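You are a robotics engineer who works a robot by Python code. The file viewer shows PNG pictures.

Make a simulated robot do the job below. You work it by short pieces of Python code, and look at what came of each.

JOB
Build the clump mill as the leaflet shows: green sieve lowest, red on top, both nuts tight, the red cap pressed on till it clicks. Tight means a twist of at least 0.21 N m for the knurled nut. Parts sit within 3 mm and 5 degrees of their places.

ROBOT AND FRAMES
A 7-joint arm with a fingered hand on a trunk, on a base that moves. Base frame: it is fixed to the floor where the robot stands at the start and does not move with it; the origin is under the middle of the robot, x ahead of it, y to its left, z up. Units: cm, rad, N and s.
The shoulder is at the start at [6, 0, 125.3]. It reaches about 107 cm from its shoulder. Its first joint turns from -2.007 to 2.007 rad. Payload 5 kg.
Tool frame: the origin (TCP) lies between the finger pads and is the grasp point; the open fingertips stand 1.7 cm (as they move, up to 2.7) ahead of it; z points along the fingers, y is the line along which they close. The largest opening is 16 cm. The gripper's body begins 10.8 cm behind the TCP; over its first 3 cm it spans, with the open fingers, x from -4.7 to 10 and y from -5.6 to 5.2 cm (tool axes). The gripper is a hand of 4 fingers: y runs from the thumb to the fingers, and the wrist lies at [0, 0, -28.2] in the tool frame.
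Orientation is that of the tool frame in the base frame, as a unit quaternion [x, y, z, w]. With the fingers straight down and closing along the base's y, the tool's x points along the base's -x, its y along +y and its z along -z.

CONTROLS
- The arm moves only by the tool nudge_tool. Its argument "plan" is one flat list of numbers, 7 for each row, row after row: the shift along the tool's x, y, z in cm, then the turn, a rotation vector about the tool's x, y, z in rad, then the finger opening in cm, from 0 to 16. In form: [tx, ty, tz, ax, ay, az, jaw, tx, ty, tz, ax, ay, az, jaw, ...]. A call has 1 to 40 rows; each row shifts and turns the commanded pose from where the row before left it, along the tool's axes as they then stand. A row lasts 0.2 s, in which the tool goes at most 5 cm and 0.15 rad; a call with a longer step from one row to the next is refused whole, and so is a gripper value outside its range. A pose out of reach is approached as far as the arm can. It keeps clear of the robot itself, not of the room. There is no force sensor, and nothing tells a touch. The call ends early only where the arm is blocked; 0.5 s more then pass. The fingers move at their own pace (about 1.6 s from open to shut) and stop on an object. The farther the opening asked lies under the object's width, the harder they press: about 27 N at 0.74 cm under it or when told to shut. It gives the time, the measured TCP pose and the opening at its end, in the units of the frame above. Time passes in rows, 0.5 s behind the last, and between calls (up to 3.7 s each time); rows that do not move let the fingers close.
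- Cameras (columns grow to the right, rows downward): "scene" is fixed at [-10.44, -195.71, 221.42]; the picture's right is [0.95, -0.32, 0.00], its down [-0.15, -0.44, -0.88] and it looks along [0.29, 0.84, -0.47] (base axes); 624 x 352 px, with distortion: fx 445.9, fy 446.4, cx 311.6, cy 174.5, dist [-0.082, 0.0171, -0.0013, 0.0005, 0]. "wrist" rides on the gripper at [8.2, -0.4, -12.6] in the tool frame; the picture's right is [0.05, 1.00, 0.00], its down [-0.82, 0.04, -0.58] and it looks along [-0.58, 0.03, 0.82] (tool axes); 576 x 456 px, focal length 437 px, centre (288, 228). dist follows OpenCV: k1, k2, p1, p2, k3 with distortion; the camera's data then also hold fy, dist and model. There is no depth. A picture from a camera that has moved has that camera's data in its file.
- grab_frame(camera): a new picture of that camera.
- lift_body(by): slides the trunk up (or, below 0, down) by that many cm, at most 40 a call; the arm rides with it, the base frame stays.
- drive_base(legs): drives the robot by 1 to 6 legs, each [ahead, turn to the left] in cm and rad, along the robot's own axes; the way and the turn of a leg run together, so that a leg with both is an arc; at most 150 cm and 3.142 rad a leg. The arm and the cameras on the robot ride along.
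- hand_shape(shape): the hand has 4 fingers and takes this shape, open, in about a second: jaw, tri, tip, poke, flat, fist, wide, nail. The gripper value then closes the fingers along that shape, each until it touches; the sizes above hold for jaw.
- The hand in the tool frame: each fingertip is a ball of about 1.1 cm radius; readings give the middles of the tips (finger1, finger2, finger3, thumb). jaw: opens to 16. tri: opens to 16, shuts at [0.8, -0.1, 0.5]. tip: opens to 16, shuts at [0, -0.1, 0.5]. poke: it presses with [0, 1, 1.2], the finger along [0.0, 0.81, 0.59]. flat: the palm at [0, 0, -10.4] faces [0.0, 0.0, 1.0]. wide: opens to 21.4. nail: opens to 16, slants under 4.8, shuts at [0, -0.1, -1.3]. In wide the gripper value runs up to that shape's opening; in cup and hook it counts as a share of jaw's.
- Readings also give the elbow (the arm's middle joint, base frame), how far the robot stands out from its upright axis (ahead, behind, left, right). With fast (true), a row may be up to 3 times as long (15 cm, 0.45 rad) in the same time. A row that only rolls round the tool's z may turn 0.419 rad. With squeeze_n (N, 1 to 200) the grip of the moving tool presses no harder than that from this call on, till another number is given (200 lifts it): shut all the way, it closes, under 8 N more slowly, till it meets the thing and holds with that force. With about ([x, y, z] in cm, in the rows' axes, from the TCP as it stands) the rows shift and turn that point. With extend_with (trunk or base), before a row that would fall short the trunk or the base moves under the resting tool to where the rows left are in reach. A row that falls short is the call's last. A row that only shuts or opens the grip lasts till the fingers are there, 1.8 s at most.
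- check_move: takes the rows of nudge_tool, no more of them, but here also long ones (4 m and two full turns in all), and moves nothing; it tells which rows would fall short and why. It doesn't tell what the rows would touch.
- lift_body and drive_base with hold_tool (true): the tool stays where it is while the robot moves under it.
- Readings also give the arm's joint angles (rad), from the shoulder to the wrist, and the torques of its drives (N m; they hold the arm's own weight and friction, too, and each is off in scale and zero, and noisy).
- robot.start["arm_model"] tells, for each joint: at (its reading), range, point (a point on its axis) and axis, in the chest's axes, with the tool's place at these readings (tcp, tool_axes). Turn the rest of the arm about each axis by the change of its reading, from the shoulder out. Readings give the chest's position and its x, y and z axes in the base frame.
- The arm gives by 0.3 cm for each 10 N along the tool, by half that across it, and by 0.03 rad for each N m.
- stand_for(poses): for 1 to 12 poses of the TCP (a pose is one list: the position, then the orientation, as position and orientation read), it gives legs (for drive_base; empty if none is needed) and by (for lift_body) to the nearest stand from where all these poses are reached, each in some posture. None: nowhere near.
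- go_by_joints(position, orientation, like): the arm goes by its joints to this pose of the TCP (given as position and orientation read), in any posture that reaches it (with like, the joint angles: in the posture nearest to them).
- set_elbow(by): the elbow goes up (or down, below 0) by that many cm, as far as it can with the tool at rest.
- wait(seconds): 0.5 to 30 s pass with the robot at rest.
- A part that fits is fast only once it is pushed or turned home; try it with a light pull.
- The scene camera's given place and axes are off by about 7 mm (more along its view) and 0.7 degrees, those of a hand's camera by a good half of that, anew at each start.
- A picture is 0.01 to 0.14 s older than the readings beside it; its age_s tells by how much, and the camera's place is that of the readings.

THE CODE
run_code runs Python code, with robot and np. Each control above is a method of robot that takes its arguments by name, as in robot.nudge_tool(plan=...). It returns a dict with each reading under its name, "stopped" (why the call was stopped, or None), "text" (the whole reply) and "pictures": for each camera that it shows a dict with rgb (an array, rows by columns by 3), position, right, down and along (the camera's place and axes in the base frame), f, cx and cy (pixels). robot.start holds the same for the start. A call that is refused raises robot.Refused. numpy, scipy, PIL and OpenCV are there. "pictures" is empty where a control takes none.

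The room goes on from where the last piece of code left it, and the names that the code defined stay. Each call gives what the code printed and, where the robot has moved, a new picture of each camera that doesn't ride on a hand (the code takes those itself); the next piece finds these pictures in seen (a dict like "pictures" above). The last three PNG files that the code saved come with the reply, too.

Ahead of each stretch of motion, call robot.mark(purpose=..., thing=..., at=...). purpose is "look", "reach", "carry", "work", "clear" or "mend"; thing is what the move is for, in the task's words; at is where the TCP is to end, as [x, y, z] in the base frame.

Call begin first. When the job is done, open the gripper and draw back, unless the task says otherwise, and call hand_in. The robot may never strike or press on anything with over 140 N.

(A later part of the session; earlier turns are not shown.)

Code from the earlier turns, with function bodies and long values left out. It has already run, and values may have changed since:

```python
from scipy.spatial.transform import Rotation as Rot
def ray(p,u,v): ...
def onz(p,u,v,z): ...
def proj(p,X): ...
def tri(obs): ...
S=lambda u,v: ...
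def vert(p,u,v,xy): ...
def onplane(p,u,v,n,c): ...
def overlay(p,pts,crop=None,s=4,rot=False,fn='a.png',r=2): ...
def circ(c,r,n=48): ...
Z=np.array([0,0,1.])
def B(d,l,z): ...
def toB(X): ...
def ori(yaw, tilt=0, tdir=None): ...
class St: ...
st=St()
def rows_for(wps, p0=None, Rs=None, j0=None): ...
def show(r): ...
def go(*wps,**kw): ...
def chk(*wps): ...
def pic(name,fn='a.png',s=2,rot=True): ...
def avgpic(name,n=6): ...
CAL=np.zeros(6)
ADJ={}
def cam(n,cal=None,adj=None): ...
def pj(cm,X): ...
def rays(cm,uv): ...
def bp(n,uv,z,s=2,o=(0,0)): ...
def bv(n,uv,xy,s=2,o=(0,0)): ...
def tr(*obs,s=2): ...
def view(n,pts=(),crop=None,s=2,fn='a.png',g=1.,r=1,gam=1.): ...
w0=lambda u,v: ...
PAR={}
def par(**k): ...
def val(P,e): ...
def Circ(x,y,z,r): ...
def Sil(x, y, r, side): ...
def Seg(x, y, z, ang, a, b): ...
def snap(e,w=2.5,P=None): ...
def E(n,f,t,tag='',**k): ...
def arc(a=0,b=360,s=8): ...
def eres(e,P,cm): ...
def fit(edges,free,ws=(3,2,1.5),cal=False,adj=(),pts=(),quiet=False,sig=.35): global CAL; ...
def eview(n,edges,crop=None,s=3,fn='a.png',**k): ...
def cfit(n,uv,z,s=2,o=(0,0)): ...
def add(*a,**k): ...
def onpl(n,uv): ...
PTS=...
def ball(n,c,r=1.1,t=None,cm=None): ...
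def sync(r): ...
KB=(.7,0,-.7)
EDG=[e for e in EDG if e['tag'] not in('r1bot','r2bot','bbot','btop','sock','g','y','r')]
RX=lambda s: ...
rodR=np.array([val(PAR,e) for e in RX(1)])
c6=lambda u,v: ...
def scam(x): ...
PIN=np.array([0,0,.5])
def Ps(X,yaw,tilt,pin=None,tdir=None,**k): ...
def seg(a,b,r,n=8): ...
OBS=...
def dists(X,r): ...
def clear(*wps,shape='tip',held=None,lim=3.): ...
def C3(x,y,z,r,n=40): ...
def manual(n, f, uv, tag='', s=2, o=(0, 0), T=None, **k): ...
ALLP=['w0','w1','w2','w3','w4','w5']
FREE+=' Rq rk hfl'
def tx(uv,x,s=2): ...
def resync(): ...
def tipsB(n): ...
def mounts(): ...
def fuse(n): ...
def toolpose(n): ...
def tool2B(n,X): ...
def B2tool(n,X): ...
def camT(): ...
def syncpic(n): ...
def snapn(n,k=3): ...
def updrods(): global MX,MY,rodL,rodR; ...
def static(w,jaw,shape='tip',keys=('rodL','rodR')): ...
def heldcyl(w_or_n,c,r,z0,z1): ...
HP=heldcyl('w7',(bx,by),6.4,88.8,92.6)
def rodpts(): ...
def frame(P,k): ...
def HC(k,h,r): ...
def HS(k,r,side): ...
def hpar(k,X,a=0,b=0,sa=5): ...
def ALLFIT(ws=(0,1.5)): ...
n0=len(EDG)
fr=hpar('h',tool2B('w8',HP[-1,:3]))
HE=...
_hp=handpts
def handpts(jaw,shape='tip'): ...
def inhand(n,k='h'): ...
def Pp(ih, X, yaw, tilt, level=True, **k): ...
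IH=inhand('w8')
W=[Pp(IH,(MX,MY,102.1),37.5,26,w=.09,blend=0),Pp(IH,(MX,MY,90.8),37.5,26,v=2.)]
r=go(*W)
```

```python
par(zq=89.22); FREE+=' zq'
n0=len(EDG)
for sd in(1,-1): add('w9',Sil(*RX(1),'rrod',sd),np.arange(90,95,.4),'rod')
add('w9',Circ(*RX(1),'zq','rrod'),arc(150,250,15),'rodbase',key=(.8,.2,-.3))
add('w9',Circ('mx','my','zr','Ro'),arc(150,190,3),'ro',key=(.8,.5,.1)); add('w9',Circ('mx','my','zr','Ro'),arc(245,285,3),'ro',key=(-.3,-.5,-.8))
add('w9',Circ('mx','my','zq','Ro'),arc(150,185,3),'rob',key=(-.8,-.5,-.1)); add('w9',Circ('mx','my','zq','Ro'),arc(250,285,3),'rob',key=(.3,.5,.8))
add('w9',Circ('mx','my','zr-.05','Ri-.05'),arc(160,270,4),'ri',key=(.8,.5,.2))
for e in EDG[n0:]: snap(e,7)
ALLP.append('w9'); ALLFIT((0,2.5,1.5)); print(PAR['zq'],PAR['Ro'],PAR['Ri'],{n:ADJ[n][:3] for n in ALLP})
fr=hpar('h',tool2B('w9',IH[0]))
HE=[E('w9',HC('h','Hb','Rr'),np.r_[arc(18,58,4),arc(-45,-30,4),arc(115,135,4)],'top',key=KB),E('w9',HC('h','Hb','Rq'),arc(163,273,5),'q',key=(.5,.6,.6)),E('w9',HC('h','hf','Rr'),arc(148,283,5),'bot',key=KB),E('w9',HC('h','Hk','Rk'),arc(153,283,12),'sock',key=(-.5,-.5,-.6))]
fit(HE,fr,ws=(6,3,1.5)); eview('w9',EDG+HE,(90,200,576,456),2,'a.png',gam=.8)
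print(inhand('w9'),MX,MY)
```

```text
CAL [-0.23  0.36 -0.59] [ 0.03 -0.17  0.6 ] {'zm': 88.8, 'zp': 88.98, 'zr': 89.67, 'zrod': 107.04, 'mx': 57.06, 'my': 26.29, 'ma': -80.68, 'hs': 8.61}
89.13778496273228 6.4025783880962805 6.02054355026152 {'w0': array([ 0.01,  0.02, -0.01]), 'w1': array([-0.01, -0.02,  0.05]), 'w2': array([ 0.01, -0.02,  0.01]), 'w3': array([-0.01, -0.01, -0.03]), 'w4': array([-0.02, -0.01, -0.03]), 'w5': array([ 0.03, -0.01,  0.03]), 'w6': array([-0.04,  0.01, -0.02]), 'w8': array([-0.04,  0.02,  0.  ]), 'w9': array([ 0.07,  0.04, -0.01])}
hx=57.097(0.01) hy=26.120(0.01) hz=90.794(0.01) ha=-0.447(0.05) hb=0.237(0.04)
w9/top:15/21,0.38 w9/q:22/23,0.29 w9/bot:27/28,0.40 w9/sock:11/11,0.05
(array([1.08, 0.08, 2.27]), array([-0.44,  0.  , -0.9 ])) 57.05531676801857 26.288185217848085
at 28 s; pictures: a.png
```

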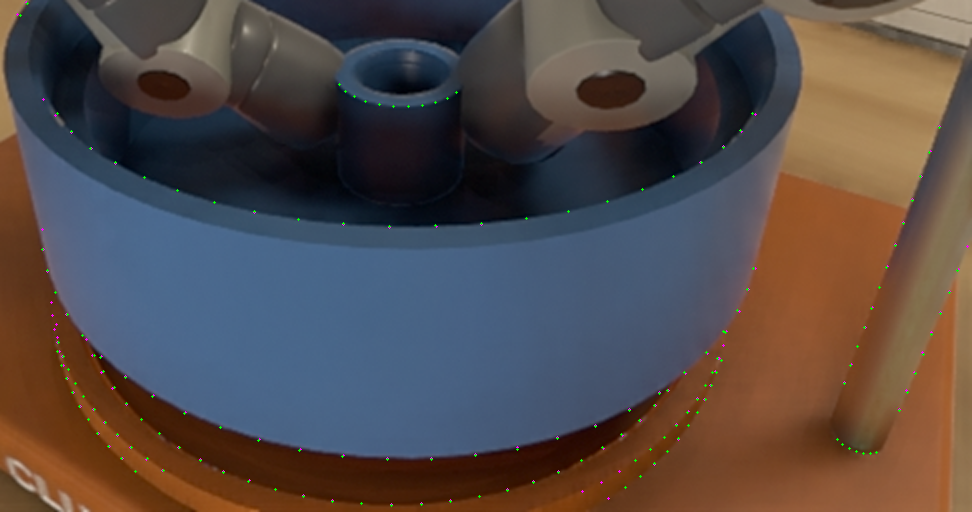

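```python
IH=inhand('w9'); syncpic('w9')
r=go(Pp(IH,(MX,MY,90.0),37.5,26,v=.5,blend=0),Pp(IH,(MX,MY,89.18),37.5,26,v=.4)); print(r['fingertips'])
snapn('w10')
n0=len(EDG)
for sd in(1,-1): add('w10',Sil(*RX(1),'rrod',sd),np.arange(90,94,.4),'rod')
add('w10',Circ(*RX(1),'zq','rrod'),arc(150,250,15),'rodbase',key=(.8,.2,-.3))
add('w10',Circ('mx','my','zq','Ro'),arc(150,280,4),'rob')
fit(EDG[n0:],'',ws=(5,2),adj=['w10']); ALLP.append('w10')
fr=hpar('h',tool2B('w10',IH[0]))
HE=[E('w10',HC('h','Hb','Rr'),np.r_[arc(18,58,4),arc(-45,-30,4),arc(115,135,4)],'top',key=KB),E('w10',HC('h','Hb','Rq'),arc(163,273,5),'q',key=(.5,.6,.6)),E('w10',HC('h','hf','Rr'),arc(148,283,5),'bot',key=KB),E('w10',HC('h','Hk','Rk'),arc(153,283,12),'sock',key=(-.5,-.5,-.6))]
fit(HE,fr,ws=(6,3,1.5)); view('w10',[],None,2,'a.png',gam=.8); print(MX,MY,ADJ['w10'])
```

```text
t 29.4 pos [42.03 46.77 91.84] B [57.19 26.13 91.84] err [ 0.12 -0.02  0.15] rerr [ 0.17  0.11 -0.35] grip 1.87 elbowB [ 31.19   3.11 149.78] stopped None
   q [-1.14, 0.787, -0.155, 1.874, -0.288, 0.049, -1.018] tau [-0.13, -35.77, -1.54, -5.42, 0.04, -0.66, -0.08] chest [17.04, -16.24, 125.24]
[[3.03, 9.83, 0.43], [-0.03, 2.01, 0.62], [-3.01, 9.45, 0.51], [-0.01, -1.96, 0.29]]
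[array([36.07, 35.15, 99.51]), array([36.07, 35.15, 99.51])] 3.4704074277128005

w10/rod:10/10,0.10 w10/rod:3/10,0.58 w10/rodbase:7/7,0.14 w10/rob:33/33,0.14
hx=57.056(0.00) hy=26.236(0.01) hz=89.329(0.00) ha=-0.104(0.04) hb=0.086(0.04)
w10/top:15/21,0.18 w10/q:22/23,0.31 w10/bot:27/28,0.17 w10/sock:11/11,0.03
57.05531676801857 26.288185217848085 [-0.    0.02 -0.02 -0.   -0.   -0.  ]
at 29 s; pictures: scene, a.png
```

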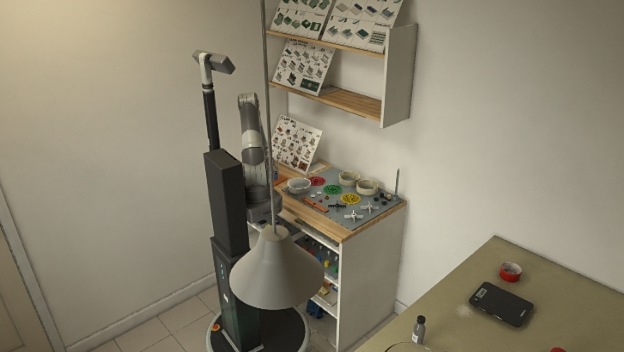

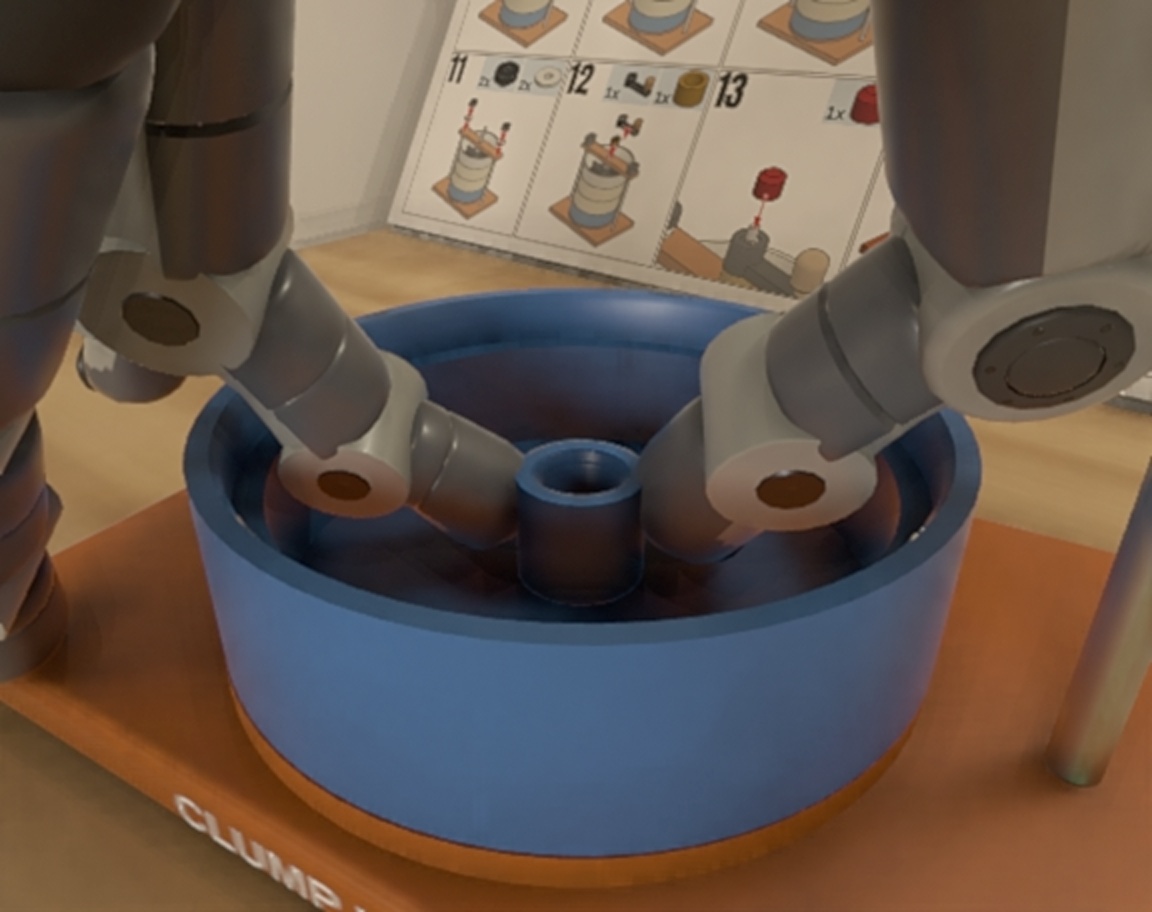

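```python
robot.mark(purpose='clear',thing='blue pan',at=list(Ps((MX,MY,111),37.5,26)['p']))
r=go(dict(jaw=2.9),squeeze_n=22); print(r['fingertips'])
syncpic('w10')
r=go(dict(p=st.p+[0,0,2.5],v=1.2,blend=0),Ps((MX,MY,101),37.5,26,v=3)); print(r['fingertips'])
snapn('w11'); view('w11',[C3('mx','my','zr+Hb-hf','Rr'),C3('mx','my','zq','Ro'),rodpts()],gam=.8)
SX,SY=94.6,-45
W=[Ps((MX,MY,110.5),37.5,26,v=3.5),Ps((62,3,110),22,30,jaw=5),Ps((80,-38,101),0,34,jaw=6),Ps((SX-7,SY,98.5),0,34,jaw=6,v=3)]
clear(*W)
```

```text
t 30.7 pos [42.01 46.78 91.85] B [57.18 26.15 91.85] err [ 0.1  -0.01  0.16] rerr [ 0.17  0.11 -0.35] grip 2.78 elbowB [ 31.05   3.32 149.87] stopped None
   q [-1.138, 0.787, -0.154, 1.874, -0.288, 0.049, -1.018] tau [0.19, -35.54, -1.59, -5.55, 0.0, -0.63, -0.02] chest [17.03, -16.22, 125.23]
[[2.97, 9.62, 0.43], [-0.03, 2.42, 0.69], [-3.01, 9.45, 0.51], [-0.02, -2.6, 0.29]]
t 32.3 pos [ 41.78  46.67 101.34] B [ 56.92  26.14 101.34] err [ 0.05  0.   -0.11] rerr [-0.01  0.08  0.3 ] grip 2.7 elbowB [ 28.56  -1.63 155.44] stopped None
   q [-1.103, 0.59, -0.108, 1.894, -0.288, 0.258, -1.173] tau [-0.04, -35.82, -0.94, -7.66, -0.03, -0.75, 0.02] chest [17.06, -16.18, 125.26]
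[[3.05, 12.25, -1.36], [-0.03, 2.42, 0.69], [-2.99, 12.25, -1.34], [-0.08, -2.7, 0.33]]
[array([ 36.06,  35.24, 109.11]), array([ 36.06,  35.24, 109.11])] 1.5240111273554255
24 rows, reach 61.1 {'rodR': (1.6, 0), 'rodL': (1.1, 0)} every row is in reach
at 32 s; pictures: scene, a.png
```

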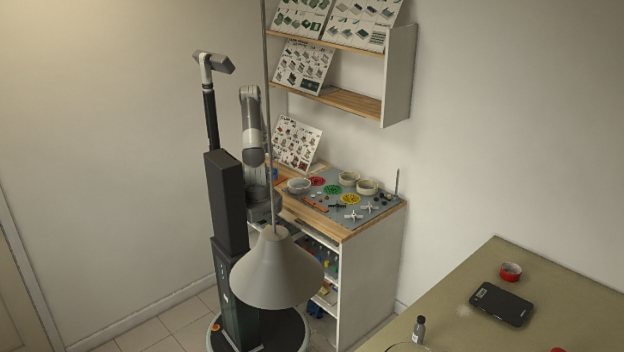

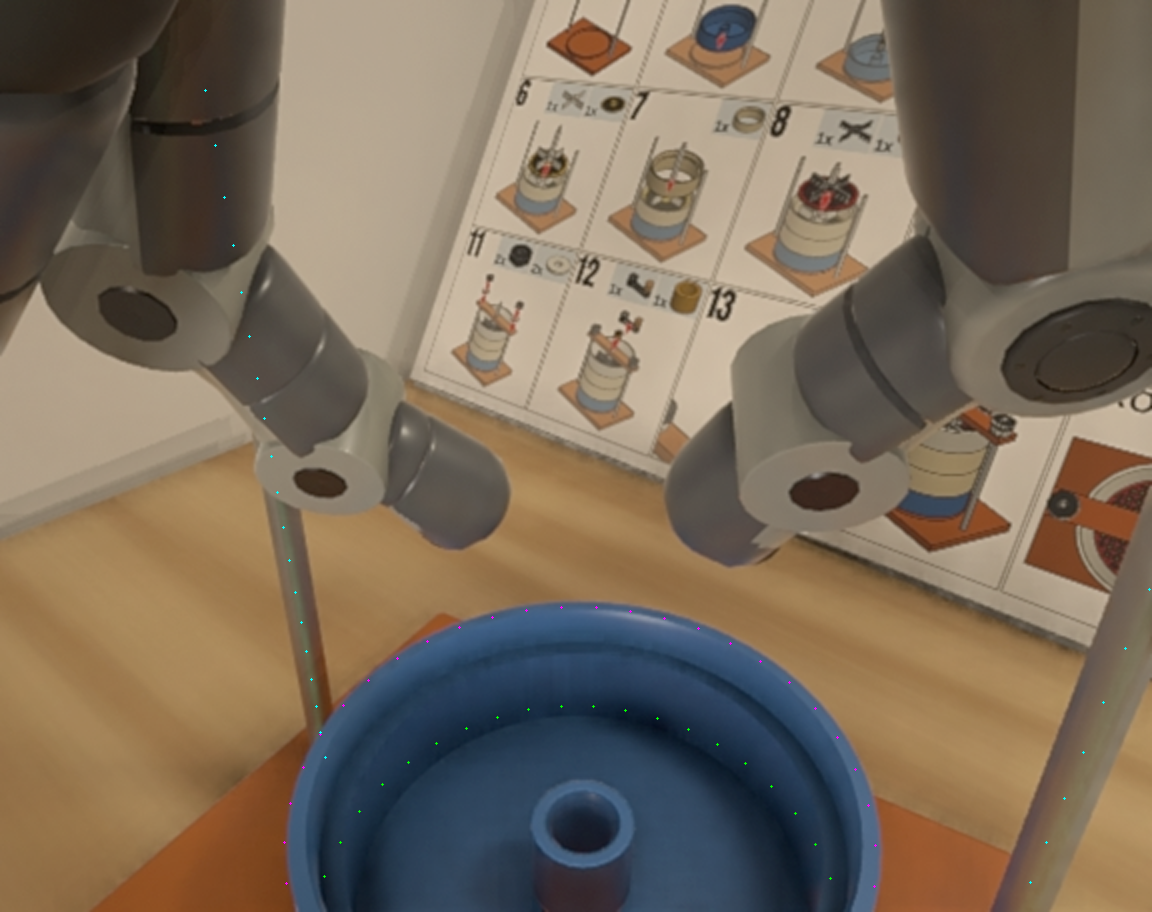

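```python
par(qx=(MX,.3),qy=(MY,.3),qz=(89.27,.3)); FREE+=' qx qy qz'
n0=len(EDG)
add('w11',Circ('qx','qy','qz+Hb','Rr'),arc(-60,135,5),'ptop',key=KB)
add('w11',Circ('qx','qy','qz+Hk','Rk'),arc(150,285,15),'sock',key=(-.5,-.5,-.6)); add('w11',Circ('qx','qy','qz+Hk','rk'),arc(150,285,15),'sockin',key=(.5,.5,.6))
for sd in(1,-1): add('w11',Sil(*RX(1),'rrod',sd),np.arange(96,101,.4),'rod'); add('w11',Sil(*RX(-1),'rrod',sd),np.arange(91,96.5,.4),'rod')
add('w10',Circ('qx','qy','qz+hf','Rr'),arc(148,283,5),'bot',key=KB); add('w10',Circ('qx','qy','qz+Hb','Rr'),arc(18,58,4),'top',key=KB)
for e in EDG[n0:]: snap(e,4)
ALLP.append('w11'); ALLFIT((0,2,1.5)); print([round(PAR[k],2) for k in('qx','qy','qz','Hb','Hk')],ADJ['w11'][:3])
robot.mark(purpose='reach',thing='shaft',at=list(Ps((SX,SY,97),0,34)['p']))
r=go(*W); print(r['fingertips'])
snapn('w12'); view('w12',[[[SX,SY,z] for z in np.arange(88.8,109,1)]],gam=.8)
```

```text
CAL [-0.24  0.37 -0.6 ] [ 0.06 -0.18  0.6 ] {'zm': 88.81, 'zp': 89.02, 'zr': 89.71, 'zrod': 107.06, 'mx': 57.06, 'my': 26.3, 'ma': -80.7, 'hs': 8.61}
[57.06, 26.25, 89.37, 3.8, 2.41] [-0.02  0.07  0.01]
t 37.6 pos [98.19 -6.29 98.69] B [ 87.54 -44.92  98.69] err [ 0.17  0.16 -0.22] rerr [ 0.2  -0.05 -0.03] grip 5.7 elbowB [ 41.28 -41.18 146.72] stopped None
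   q [0.557, 0.887, 0.412, 1.552, -0.284, 0.243, -1.911] tau [-0.62, -41.3, 4.71, -7.53, 0.39, -0.98, 0.0] chest [17.02, -16.22, 125.25]
[[3.05, 12.25, -1.36], [0.03, 3.97, 0.74], [-3.03, 12.55, -1.52], [0.03, -4.15, 0.38]]
[array([ 85.71, -12.45, 104.52]), array([ 85.71, -12.45, 104.52])] 6.7038166524528915
at 38 s; pictures: scene, a.png
```

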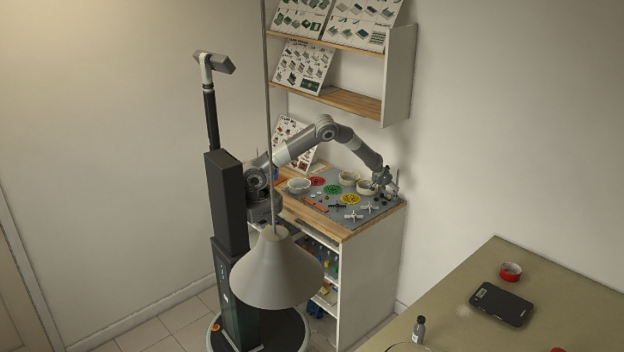

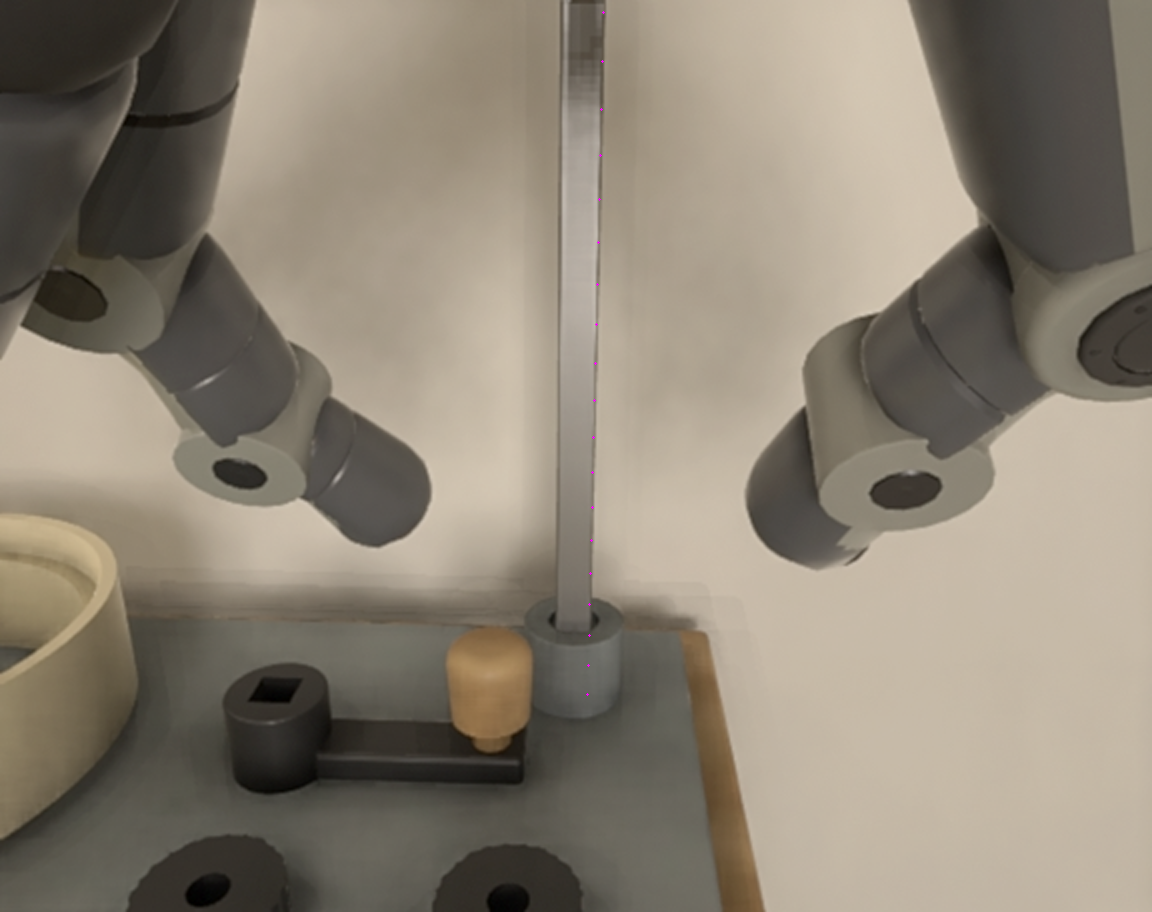

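```python
view('w12',[],(100,280,330,456),5,'a.png',gam=.6); view('w12',[],(250,0,330,120),8,'b.png',gam=.8)
zm=PAR['zm']
print('holder bot',bp('w12',[(577,715),(540,703),(612,703)],zm))
for z in(91,91.3,91.6): print(z,cfit('w12',[(526,621),(574,645),(624,621),(545,602),(600,601)],z))
for z in(90.9,91.2): print('crank hub',z,cfit('w12',[(224,700),(280,663),(328,690),(272,724)],z))
print('crank bot',bp('w12',[(275,791),(523,783),(318,778)],zm))
for z in(90,90.3): print('nuts',z,cfit('w12',[(130,905),(165,855),(225,835),(275,850),(290,885)],z),cfit('w12',[(436,898),(462,860),(512,845),(560,860),(582,898)],z))
```

```text
holder bot [[ 93.57 -44.73  88.81]
 [ 94.06 -43.65  88.81]
 [ 94.19 -45.72  88.81]]
91 [ 95.06 -44.58   1.37]
91.3 [ 94.57 -44.6    1.34]
91.6 [ 94.07 -44.62   1.31]
crank hub 90.9 [ 91.29 -37.19   1.28]
crank hub 91.2 [ 90.89 -37.37   1.26]
crank bot [[ 90.12 -37.34  88.81]
 [ 90.75 -43.47  88.81]
 [ 90.64 -38.26  88.81]]
nuts 90 [ 85.97 -37.67   1.51] [ 86.05 -43.65   1.46]
nuts 90.3 [ 85.7  -37.83   1.48] [ 85.78 -43.69   1.42]
at 38 s; pictures: a.png, b.png
```

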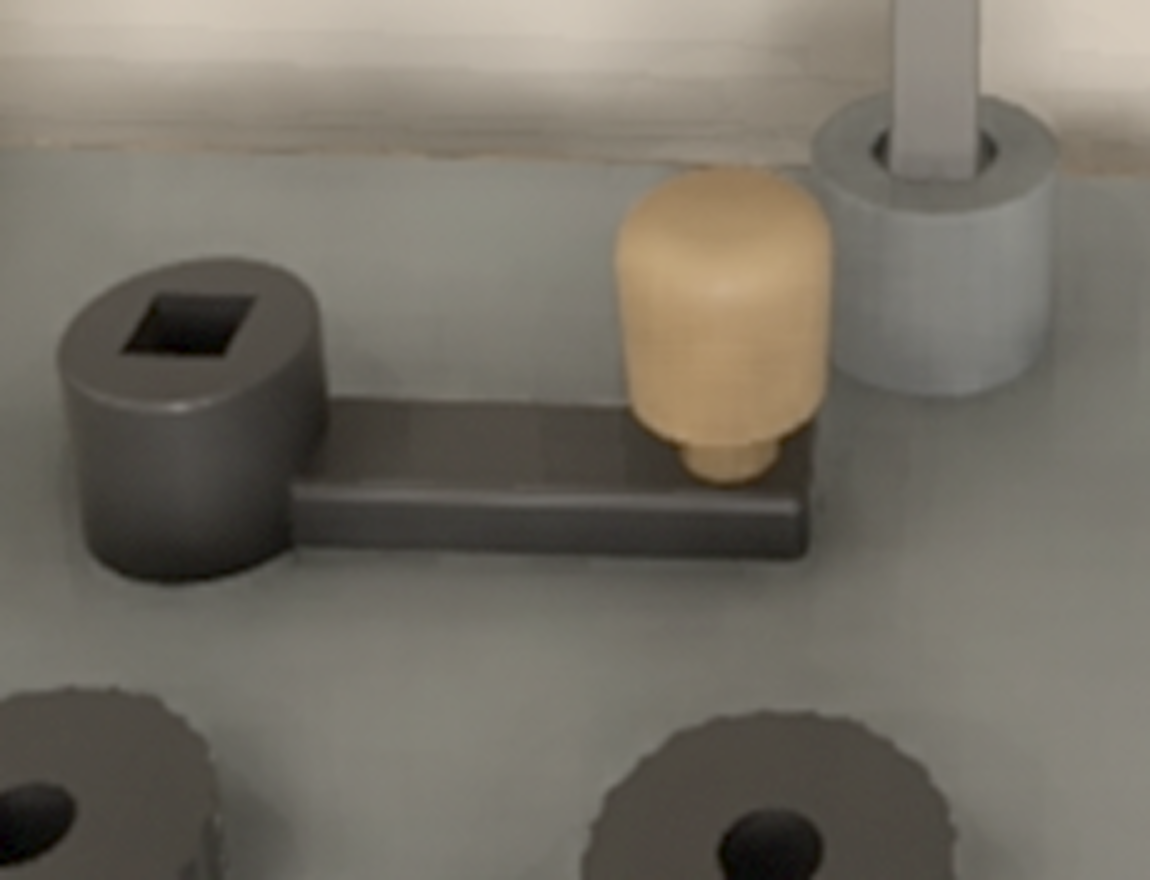

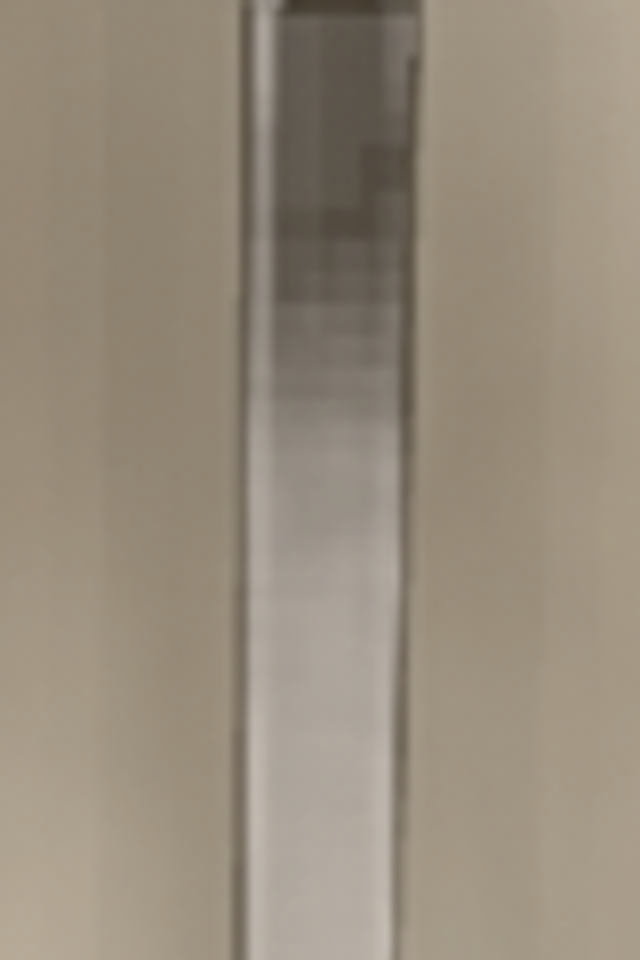

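```python
par(sx=94.9,sy=-44.59,Hs=2.3,Rso=1.36,ws=.48,cx_=91.4,cy_=-37.15,Hc=2.0,Rc_=1.29,n1x=85.95,n1y=-37.67,n2x=86.05,n2y=-43.65,Hn=1.2,Rn=1.48,rn=.36)
def VL(x,y): return lambda P,t,C: np.stack([val(P,x)+0*t,val(P,y)+0*t,t],1)
n0=len(EDG)
add('w12',Circ('sx','sy','zm+Hs','Rso'),arc(110,250,10),'ht');add('w12',Circ('sx','sy','zm','Rso'),arc(140,240,10),'hb')
for s in(1,-1): add('w12',VL('sx-ws',f'sy+{s}*ws'),np.arange(92.5,107,1.),'se')
add('w12',Circ('cx_','cy_','zm+Hc','Rc_'),arc(-70,80,10),'ct');add('w12',Circ('cx_','cy_','zm','Rc_'),arc(130,230,10),'cb')
add('w12',Circ('n1x','n1y','zm+Hn','Rn'),arc(-60,70,10),'n1');add('w12',Circ('n2x','n2y','zm+Hn','Rn'),arc(-70,70,10),'n2')
add('w12',Circ('n1x','n1y','zm+Hn','rn'),arc(0,330,30),'n1h');add('w12',Circ('n2x','n2y','zm+Hn','rn'),arc(-90,90,30),'n2h')
add('w12',Circ('r2x','r2y','zm+Hr','Rr'),arc(-70,-10,5),'r2top')
for n in('w1','w0'):
    add(n,Circ('n1x','n1y','zm+Hn','Rn'),arc(-80,50,15),'n1');add(n,Circ('n1x','n1y','zm','Rn'),arc(110,220,15),'n1b');add(n,Circ('cx_','cy_','zm+Hc','Rc_'),arc(-70,50,15),'ct')
add('w0',Circ('n2x','n2y','zm+Hn','Rn'),arc(-80,60,15),'n2');add('w0',Circ('n2x','n2y','zm','Rn'),arc(110,230,15),'n2b')
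FREE+=' sx sy Hs Rso ws cx_ cy_ Hc Rc_ n1x n1y n2x n2y Hn Rn rn'; ALLP.append('w12')
for e in EDG[n0:]: snap(e,3)
ALLFIT((0,2,1.5)); print({k:round(PAR[k],2) for k in 'sx sy Hs Rso ws cx_ cy_ Hc Rc_ n1x n1y n2x n2y Hn Rn rn'.split()},ADJ['w12'][:3])
eview('w12',EDG,None,2,'a.png',gam=.8)
SX,SY=PAR['sx'],PAR['sy']; OBS['shaft0']=('v',SX,SY,108.9,.6); OBS['knob']=('v',91.4,-42.7,92.5,1.1)
for th in(32,34,36):
    print(th,static(Ps((SX,SY,96.8),0,th),1,keys=('wall','ring2','knob')),[ (ps,static(Ps((MX,MY,97.6),9.3+ps,th),1.5)) for ps in(16,22,28,34,40)])
    H=handpts(1.); H=H[H[:,2]<-8]; X=toB(Ps((0,0,0),0,th)['p']+Ps((0,0,0),0,th)['R'].apply(H[:,:3])); m=X[:,2]<13; print('  palm gap',(np.hypot(X[m,0],X[m,1])-H[m,3]).min())
```

```text
CAL [-0.2   0.35 -0.65] [ 0.06 -0.21  0.58] {'zm': 88.93, 'zp': 89.06, 'zr': 89.75, 'zrod': 107.11, 'mx': 57.05, 'my': 26.25, 'ma': -80.65, 'hs': 8.61}
{'sx': 94.58, 'sy': -44.58, 'Hs': 2.36, 'Rso': 1.31, 'ws': 0.46, 'cx_': 91.12, 'cy_': -37.2, 'Hc': 2.05, 'Rc_': 1.27, 'n1x': 86.08, 'n1y': -37.58, 'n2x': 86.17, 'n2y': -43.64, 'Hn': 0.96, 'Rn': 1.46, 'rn': 0.41} [-0.01  0.05  0.02]
32 {'wall': 0.88, 'ring2': 2.06, 'knob': 3.62} [(16, {'rodL': -0.16, 'rodR': 0.7}), (22, {'rodL': 0.47, 'rodR': 0.37}), (28, {'rodL': 1.21, 'rodR': 0.28}), (34, {'rodL': 2.06, 'rodR': 0.21}), (40, {'rodL': 2.94, 'rodR': 0.03})]
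  palm gap 1.9902039811026677
34 {'wall': 0.94, 'ring2': 1.99, 'knob': 3.62} [(16, {'rodL': -0.12, 'rodR': 0.74}), (22, {'rodL': 0.49, 'rodR': 0.35}), (28, {'rodL': 1.25, 'rodR': 0.2}), (34, {'rodL': 2.1, 'rodR': 0.11}), (40, {'rodL': 2.99, 'rodR': -0.08})]
  palm gap 2.405098787064068
36 {'wall': 1.01, 'ring2': 1.92, 'knob': 3.63} [(16, {'rodL': -0.09, 'rodR': 0.78}), (22, {'rodL': 0.52, 'rodR': 0.34}), (28, {'rodL': 1.29, 'rodR': 0.13}), (34, {'rodL': 2.14, 'rodR': 0.02}), (40, {'rodL': 3.03, 'rodR': -0.17})]
  palm gap 2.818077241120549
at 38 s; pictures: a.png
```

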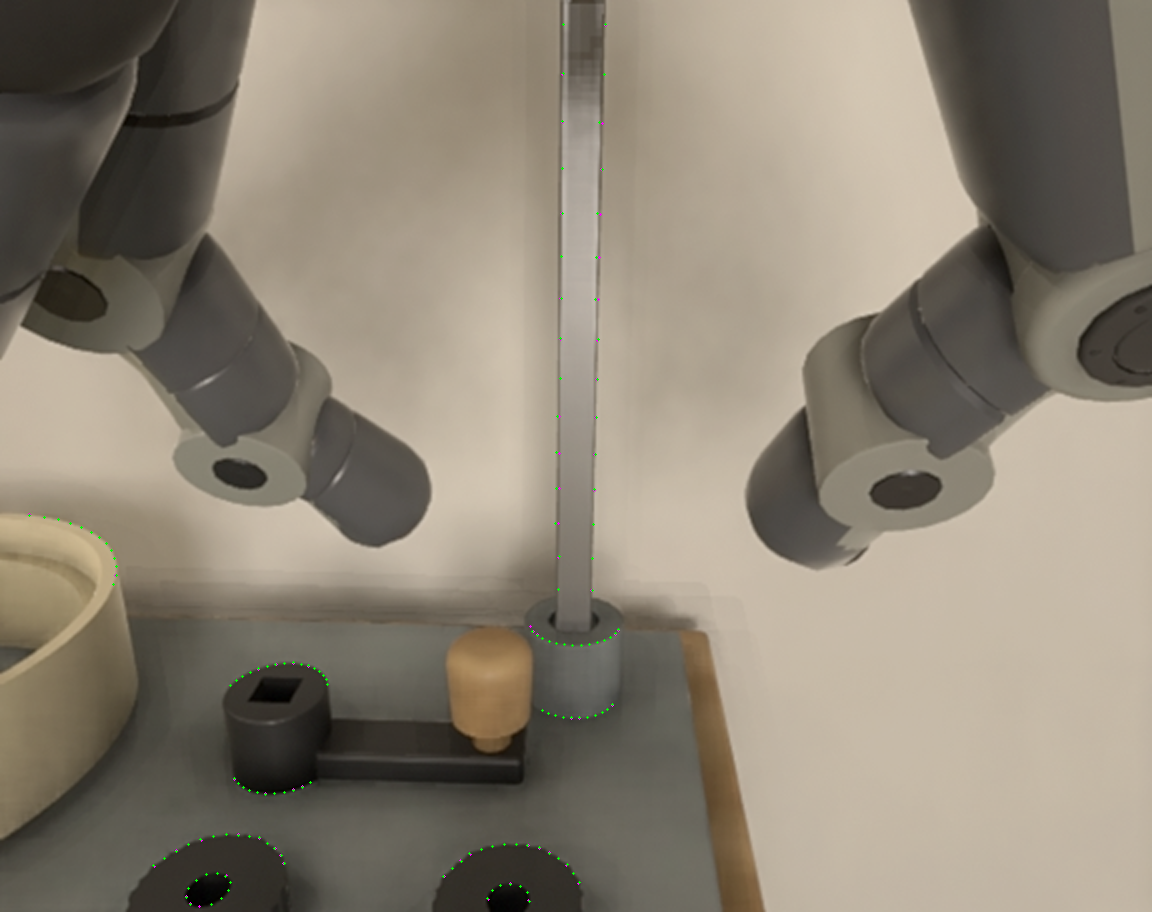

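```python
tips=np.array([[3,8.98,.62],[0,8.95,.62],[-3,8.98,.62],[0,-9.2,.38]])
view('w1',[np.concatenate([ball('w1',c,1.1 if i<3 else 1.25) for i,c in enumerate(tool2B('w1',tips))])],(0,120,576,360),2,'b.png',gam=.7)
syncpic('w12')
g=Ps((SX,SY,96.7),0,31,jaw=3.0,v=2)
clear(g); r=go(g); print(r['fingertips'])
snapn('w13'); view('w13',[C3('sx','sy','zm+Hs','Rso',20),[[SX-.46,SY+s*.46,z] for z in np.arange(92,109,1) for s in(1,-1)],np.concatenate([ball('w13',c,r_) for c,r_ in zip(tipsB('w13')[[1,3]],(1.1,1.25))])],gam=.8)
```

```text
4 rows, reach 68.8 {'shaft0': (0.9, 3), 'ring2': (2.0, 3), 'wall': (0.8, 3)} every row is in reach

t 38.9 pos [104.23  -3.3   97.27] B [ 94.27 -44.59  97.27] err [-0.05 -0.03  0.14] rerr [0.11 0.08 0.25] grip 3.24 elbowB [ 46.17 -39.18 141.36] stopped None
   q [0.422, 1.051, 0.36, 1.206, -0.349, 0.485, -1.943] tau [0.03, -47.04, 3.87, -8.21, 0.41, -0.91, 0.03] chest [17.03, -16.23, 125.25]
[[3.04, 12.08, -1.11], [-0.01, 2.23, 0.5], [-3.02, 12.29, -1.25], [0.01, -2.81, 0.34]]
[array([ 92.1 ,  -9.15, 103.8 ]), array([ 92.1 ,  -9.15, 103.8 ])] 10.955812926413255
at 39 s; pictures: scene, b.png, a.png
```

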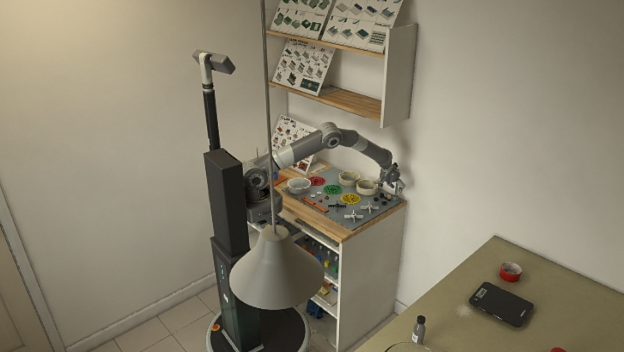

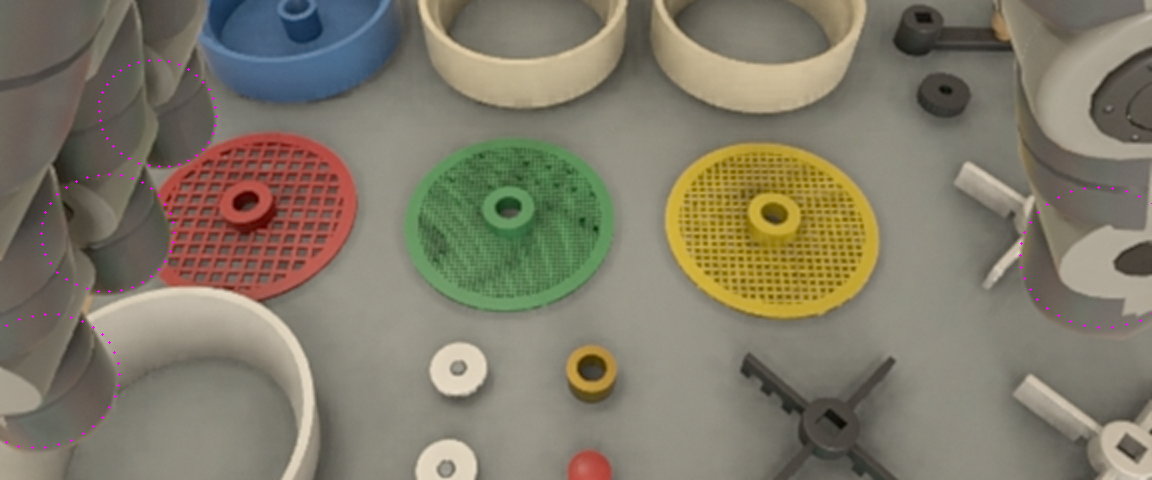

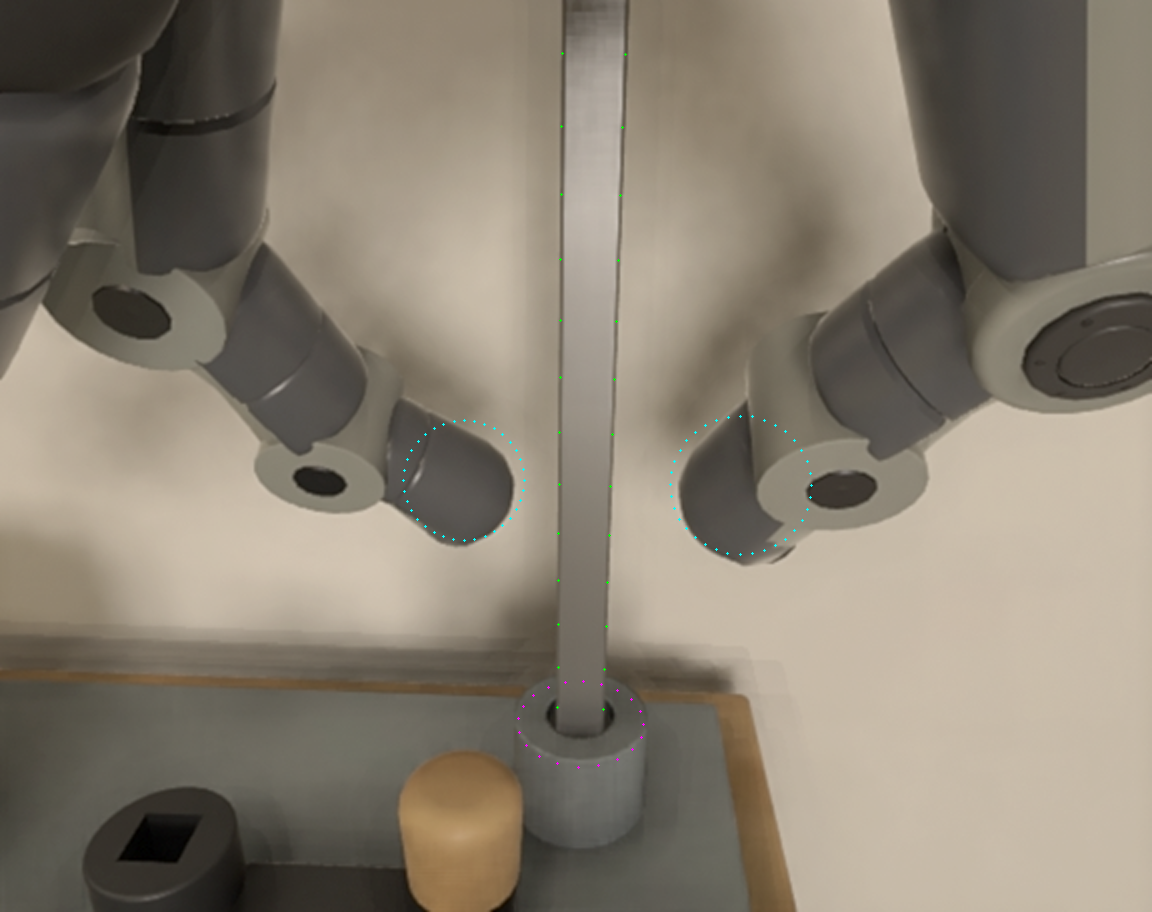

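```python
n0=len(EDG)
add('w13',Circ('sx','sy','zm+Hs','Rso'),arc(110,250,10),'ht');add('w13',Circ('sx','sy','zm','Rso'),arc(150,240,10),'hb')
for s in(1,-1): add('w13',VL('sx-ws',f'sy+{s}*ws'),np.arange(92.5,105,1.),'se')
add('w13',Circ('cx_','cy_','zm+Hc','Rc_'),arc(-70,80,10),'ct')
ALLP.append('w13')
for e in EDG[n0:]: snap(e,5)
ALLFIT((0,2,1.5)); print({k:round(PAR[k],2) for k in 'sx sy Hs Rso ws cx_ cy_ Hc Rc_'.split()},ADJ['w13'][:3])
SX,SY=PAR['sx'],PAR['sy']; print('pinch',tool2B('w13',PIN))
eview('w13',EDG,None,2,'a.png',gam=.8)
```

```text
CAL [-0.16  0.33 -0.69] [ 0.08 -0.21  0.55] {'zm': 88.96, 'zp': 89.09, 'zr': 89.78, 'zrod': 107.14, 'mx': 57.06, 'my': 26.22, 'ma': -80.62, 'hs': 8.61}
{'sx': 94.66, 'sy': -44.63, 'Hs': 2.38, 'Rso': 1.33, 'ws': 0.46, 'cx_': 91.17, 'cy_': -37.25, 'Hc': 2.05, 'Rc_': 1.27} [-0.02  0.06 -0.03]
pinch [ 94.48 -44.56  96.76]
at 39 s; pictures: a.png
```

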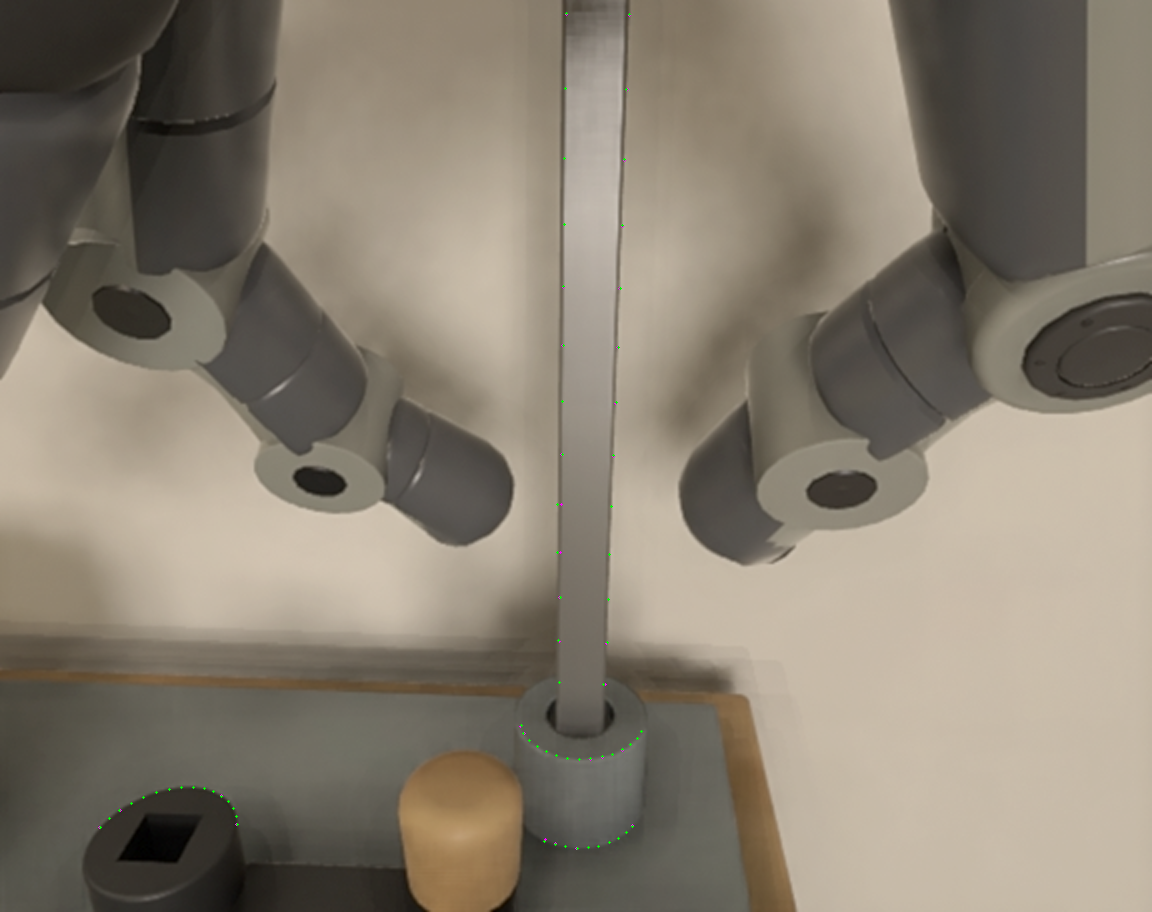

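```python
syncpic('w13')
r=go(Ps((SX,SY,96.75),0,31,jaw=2.2,n=2),dict(jaw=0,n=1),squeeze_n=22); print(r['fingertips'])
snapn('w14'); view('w14',[[[SX-.46,SY+s*.46,z] for z in np.arange(92,109,1) for s in(1,-1)]],gam=.8); print(tool2B('w14',PIN))
```

```text
t 40.9 pos [104.25  -3.34  97.22] B [ 94.27 -44.63  97.22] err [-0.12 -0.05  0.04] rerr [ 0.22  0.14 -0.2 ] grip 0.59 elbowB [ 46.4  -39.05 141.15] stopped None
   q [0.417, 1.052, 0.353, 1.203, -0.347, 0.482, -1.932] tau [1.09, -47.59, 4.06, -9.01, 0.19, -1.03, -0.05] chest [17.06, -16.21, 125.25]
[[2.96, 11.17, -0.48], [-0.06, 1.03, 0.56], [-3.06, 11.1, -0.5], [0.04, -1.62, 0.27]]
[array([ 92.18,  -8.91, 103.76]), array([ 92.18,  -8.91, 103.76])] 3.4084099861923325
[ 94.63 -44.56  96.77]
at 41 s; pictures: scene, a.png
```

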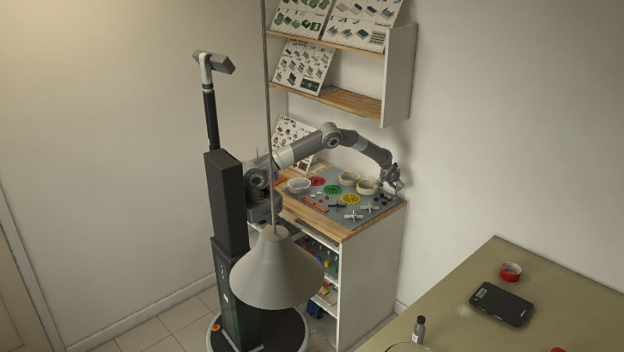

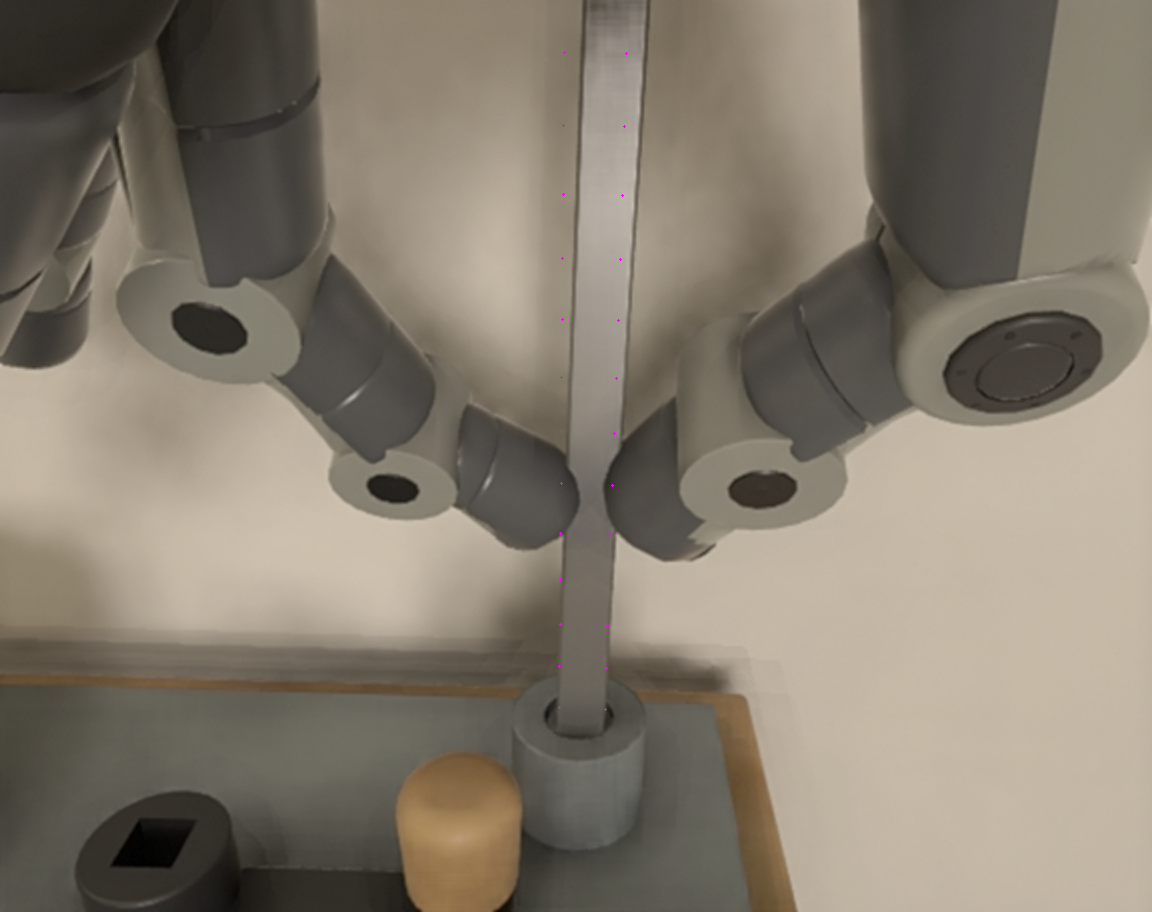

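```python
syncpic('w14'); del OBS['shaft0']; OBS['holder']=('v',SX,SY,91.4,1.35)
HSH=np.c_[B2tool('w14',[[SX,SY-.02*(z-91),z] for z in np.linspace(88.9,109,12)]),np.full(12,.66)]
W=[dict(p=st.p+B(0,-.06,3.2),v=1.,blend=.5),Ps((SX-1,SY,103),0,31,v=2),Ps((80,-30,106),8,31),Ps((69,10,111),28,31),Ps((MX+2,MY-1,111),34,31),Ps((MX,MY,107.5),34,31,v=2.5,blend=.8),Ps((MX,MY,102),34,31,v=2.5)]
clear(*W,held=HSH)
```

```text
29 rows, reach 68.8 {'rodR': (0.3, 28), 'rodL': (0.8, 28), 'ring2': (2.9, 0), 'wall': (0.8, 2), 'shelf': (1.3, 4), 'held-knob': (1.9, 3), 'held-holder': (-2.0, 0), 'held-mat': (0.7, 0)} every row is in reach
at 41 s; pictures: scene
```

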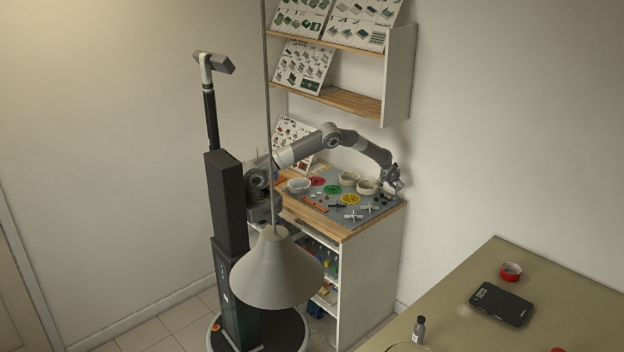

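```python
W=[dict(p=st.p+B(0,-.06,3.2),v=1.,blend=.5),Ps((SX-1,SY,101.8),0,31,v=2),Ps((80,-32,104.5),8,31),Ps((69,10,111),28,31),Ps((MX+2,MY-.5,111),33,31),Ps((MX,MY+.2,108),33,31,v=2.5,blend=.8),Ps((MX,MY+.2,102),33,31,v=2.5)]
clear(*W,held=HSH)
robot.mark(purpose='carry',thing='shaft',at=list(Ps((MX,MY,97.6),33,31)['p']))
r=go(*W); print(r['fingertips'])
snapn('w15'); view('w15',[tool2B('w15',HSH[:,:3]),C3('qx','qy','qz+Hk','Rk',20),C3('qx','qy','qz+Hb','Rr'),rodpts()],gam=.8)
```

```text
29 rows, reach 68.8 {'rodR': (0.5, 28), 'rodL': (0.7, 27), 'ring2': (2.9, 0), 'wall': (0.8, 2), 'shelf': (2.2, 3), 'held-knob': (1.2, 4), 'held-holder': (-2.0, 0), 'held-mat': (0.7, 0)} every row is in reach

t 47.2 pos [ 41.9   46.64 102.23] B [ 57.02  26.06 102.23] err [ 0.25 -0.12 -0.2 ] rerr [ 0.21  0.04 -0.08] grip 0.59 elbowB [ 26.6   -1.44 155.72] stopped None
   q [-1.21, 0.571, -0.195, 1.953, -0.689, 0.169, -0.607] tau [-0.34, -34.73, -2.51, -6.8, 0.01, -0.82, 0.02] chest [17.02, -16.21, 125.22]
[[2.92, 9.47, 0.45], [-0.06, 1.03, 0.56], [-3.06, 9.5, 0.44], [0.03, -1.49, 0.28]]
[array([ 34.82,  35.16, 108.71]), array([ 34.82,  35.16, 108.71])] 3.420006903833658
at 47 s; pictures: scene, a.png
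```

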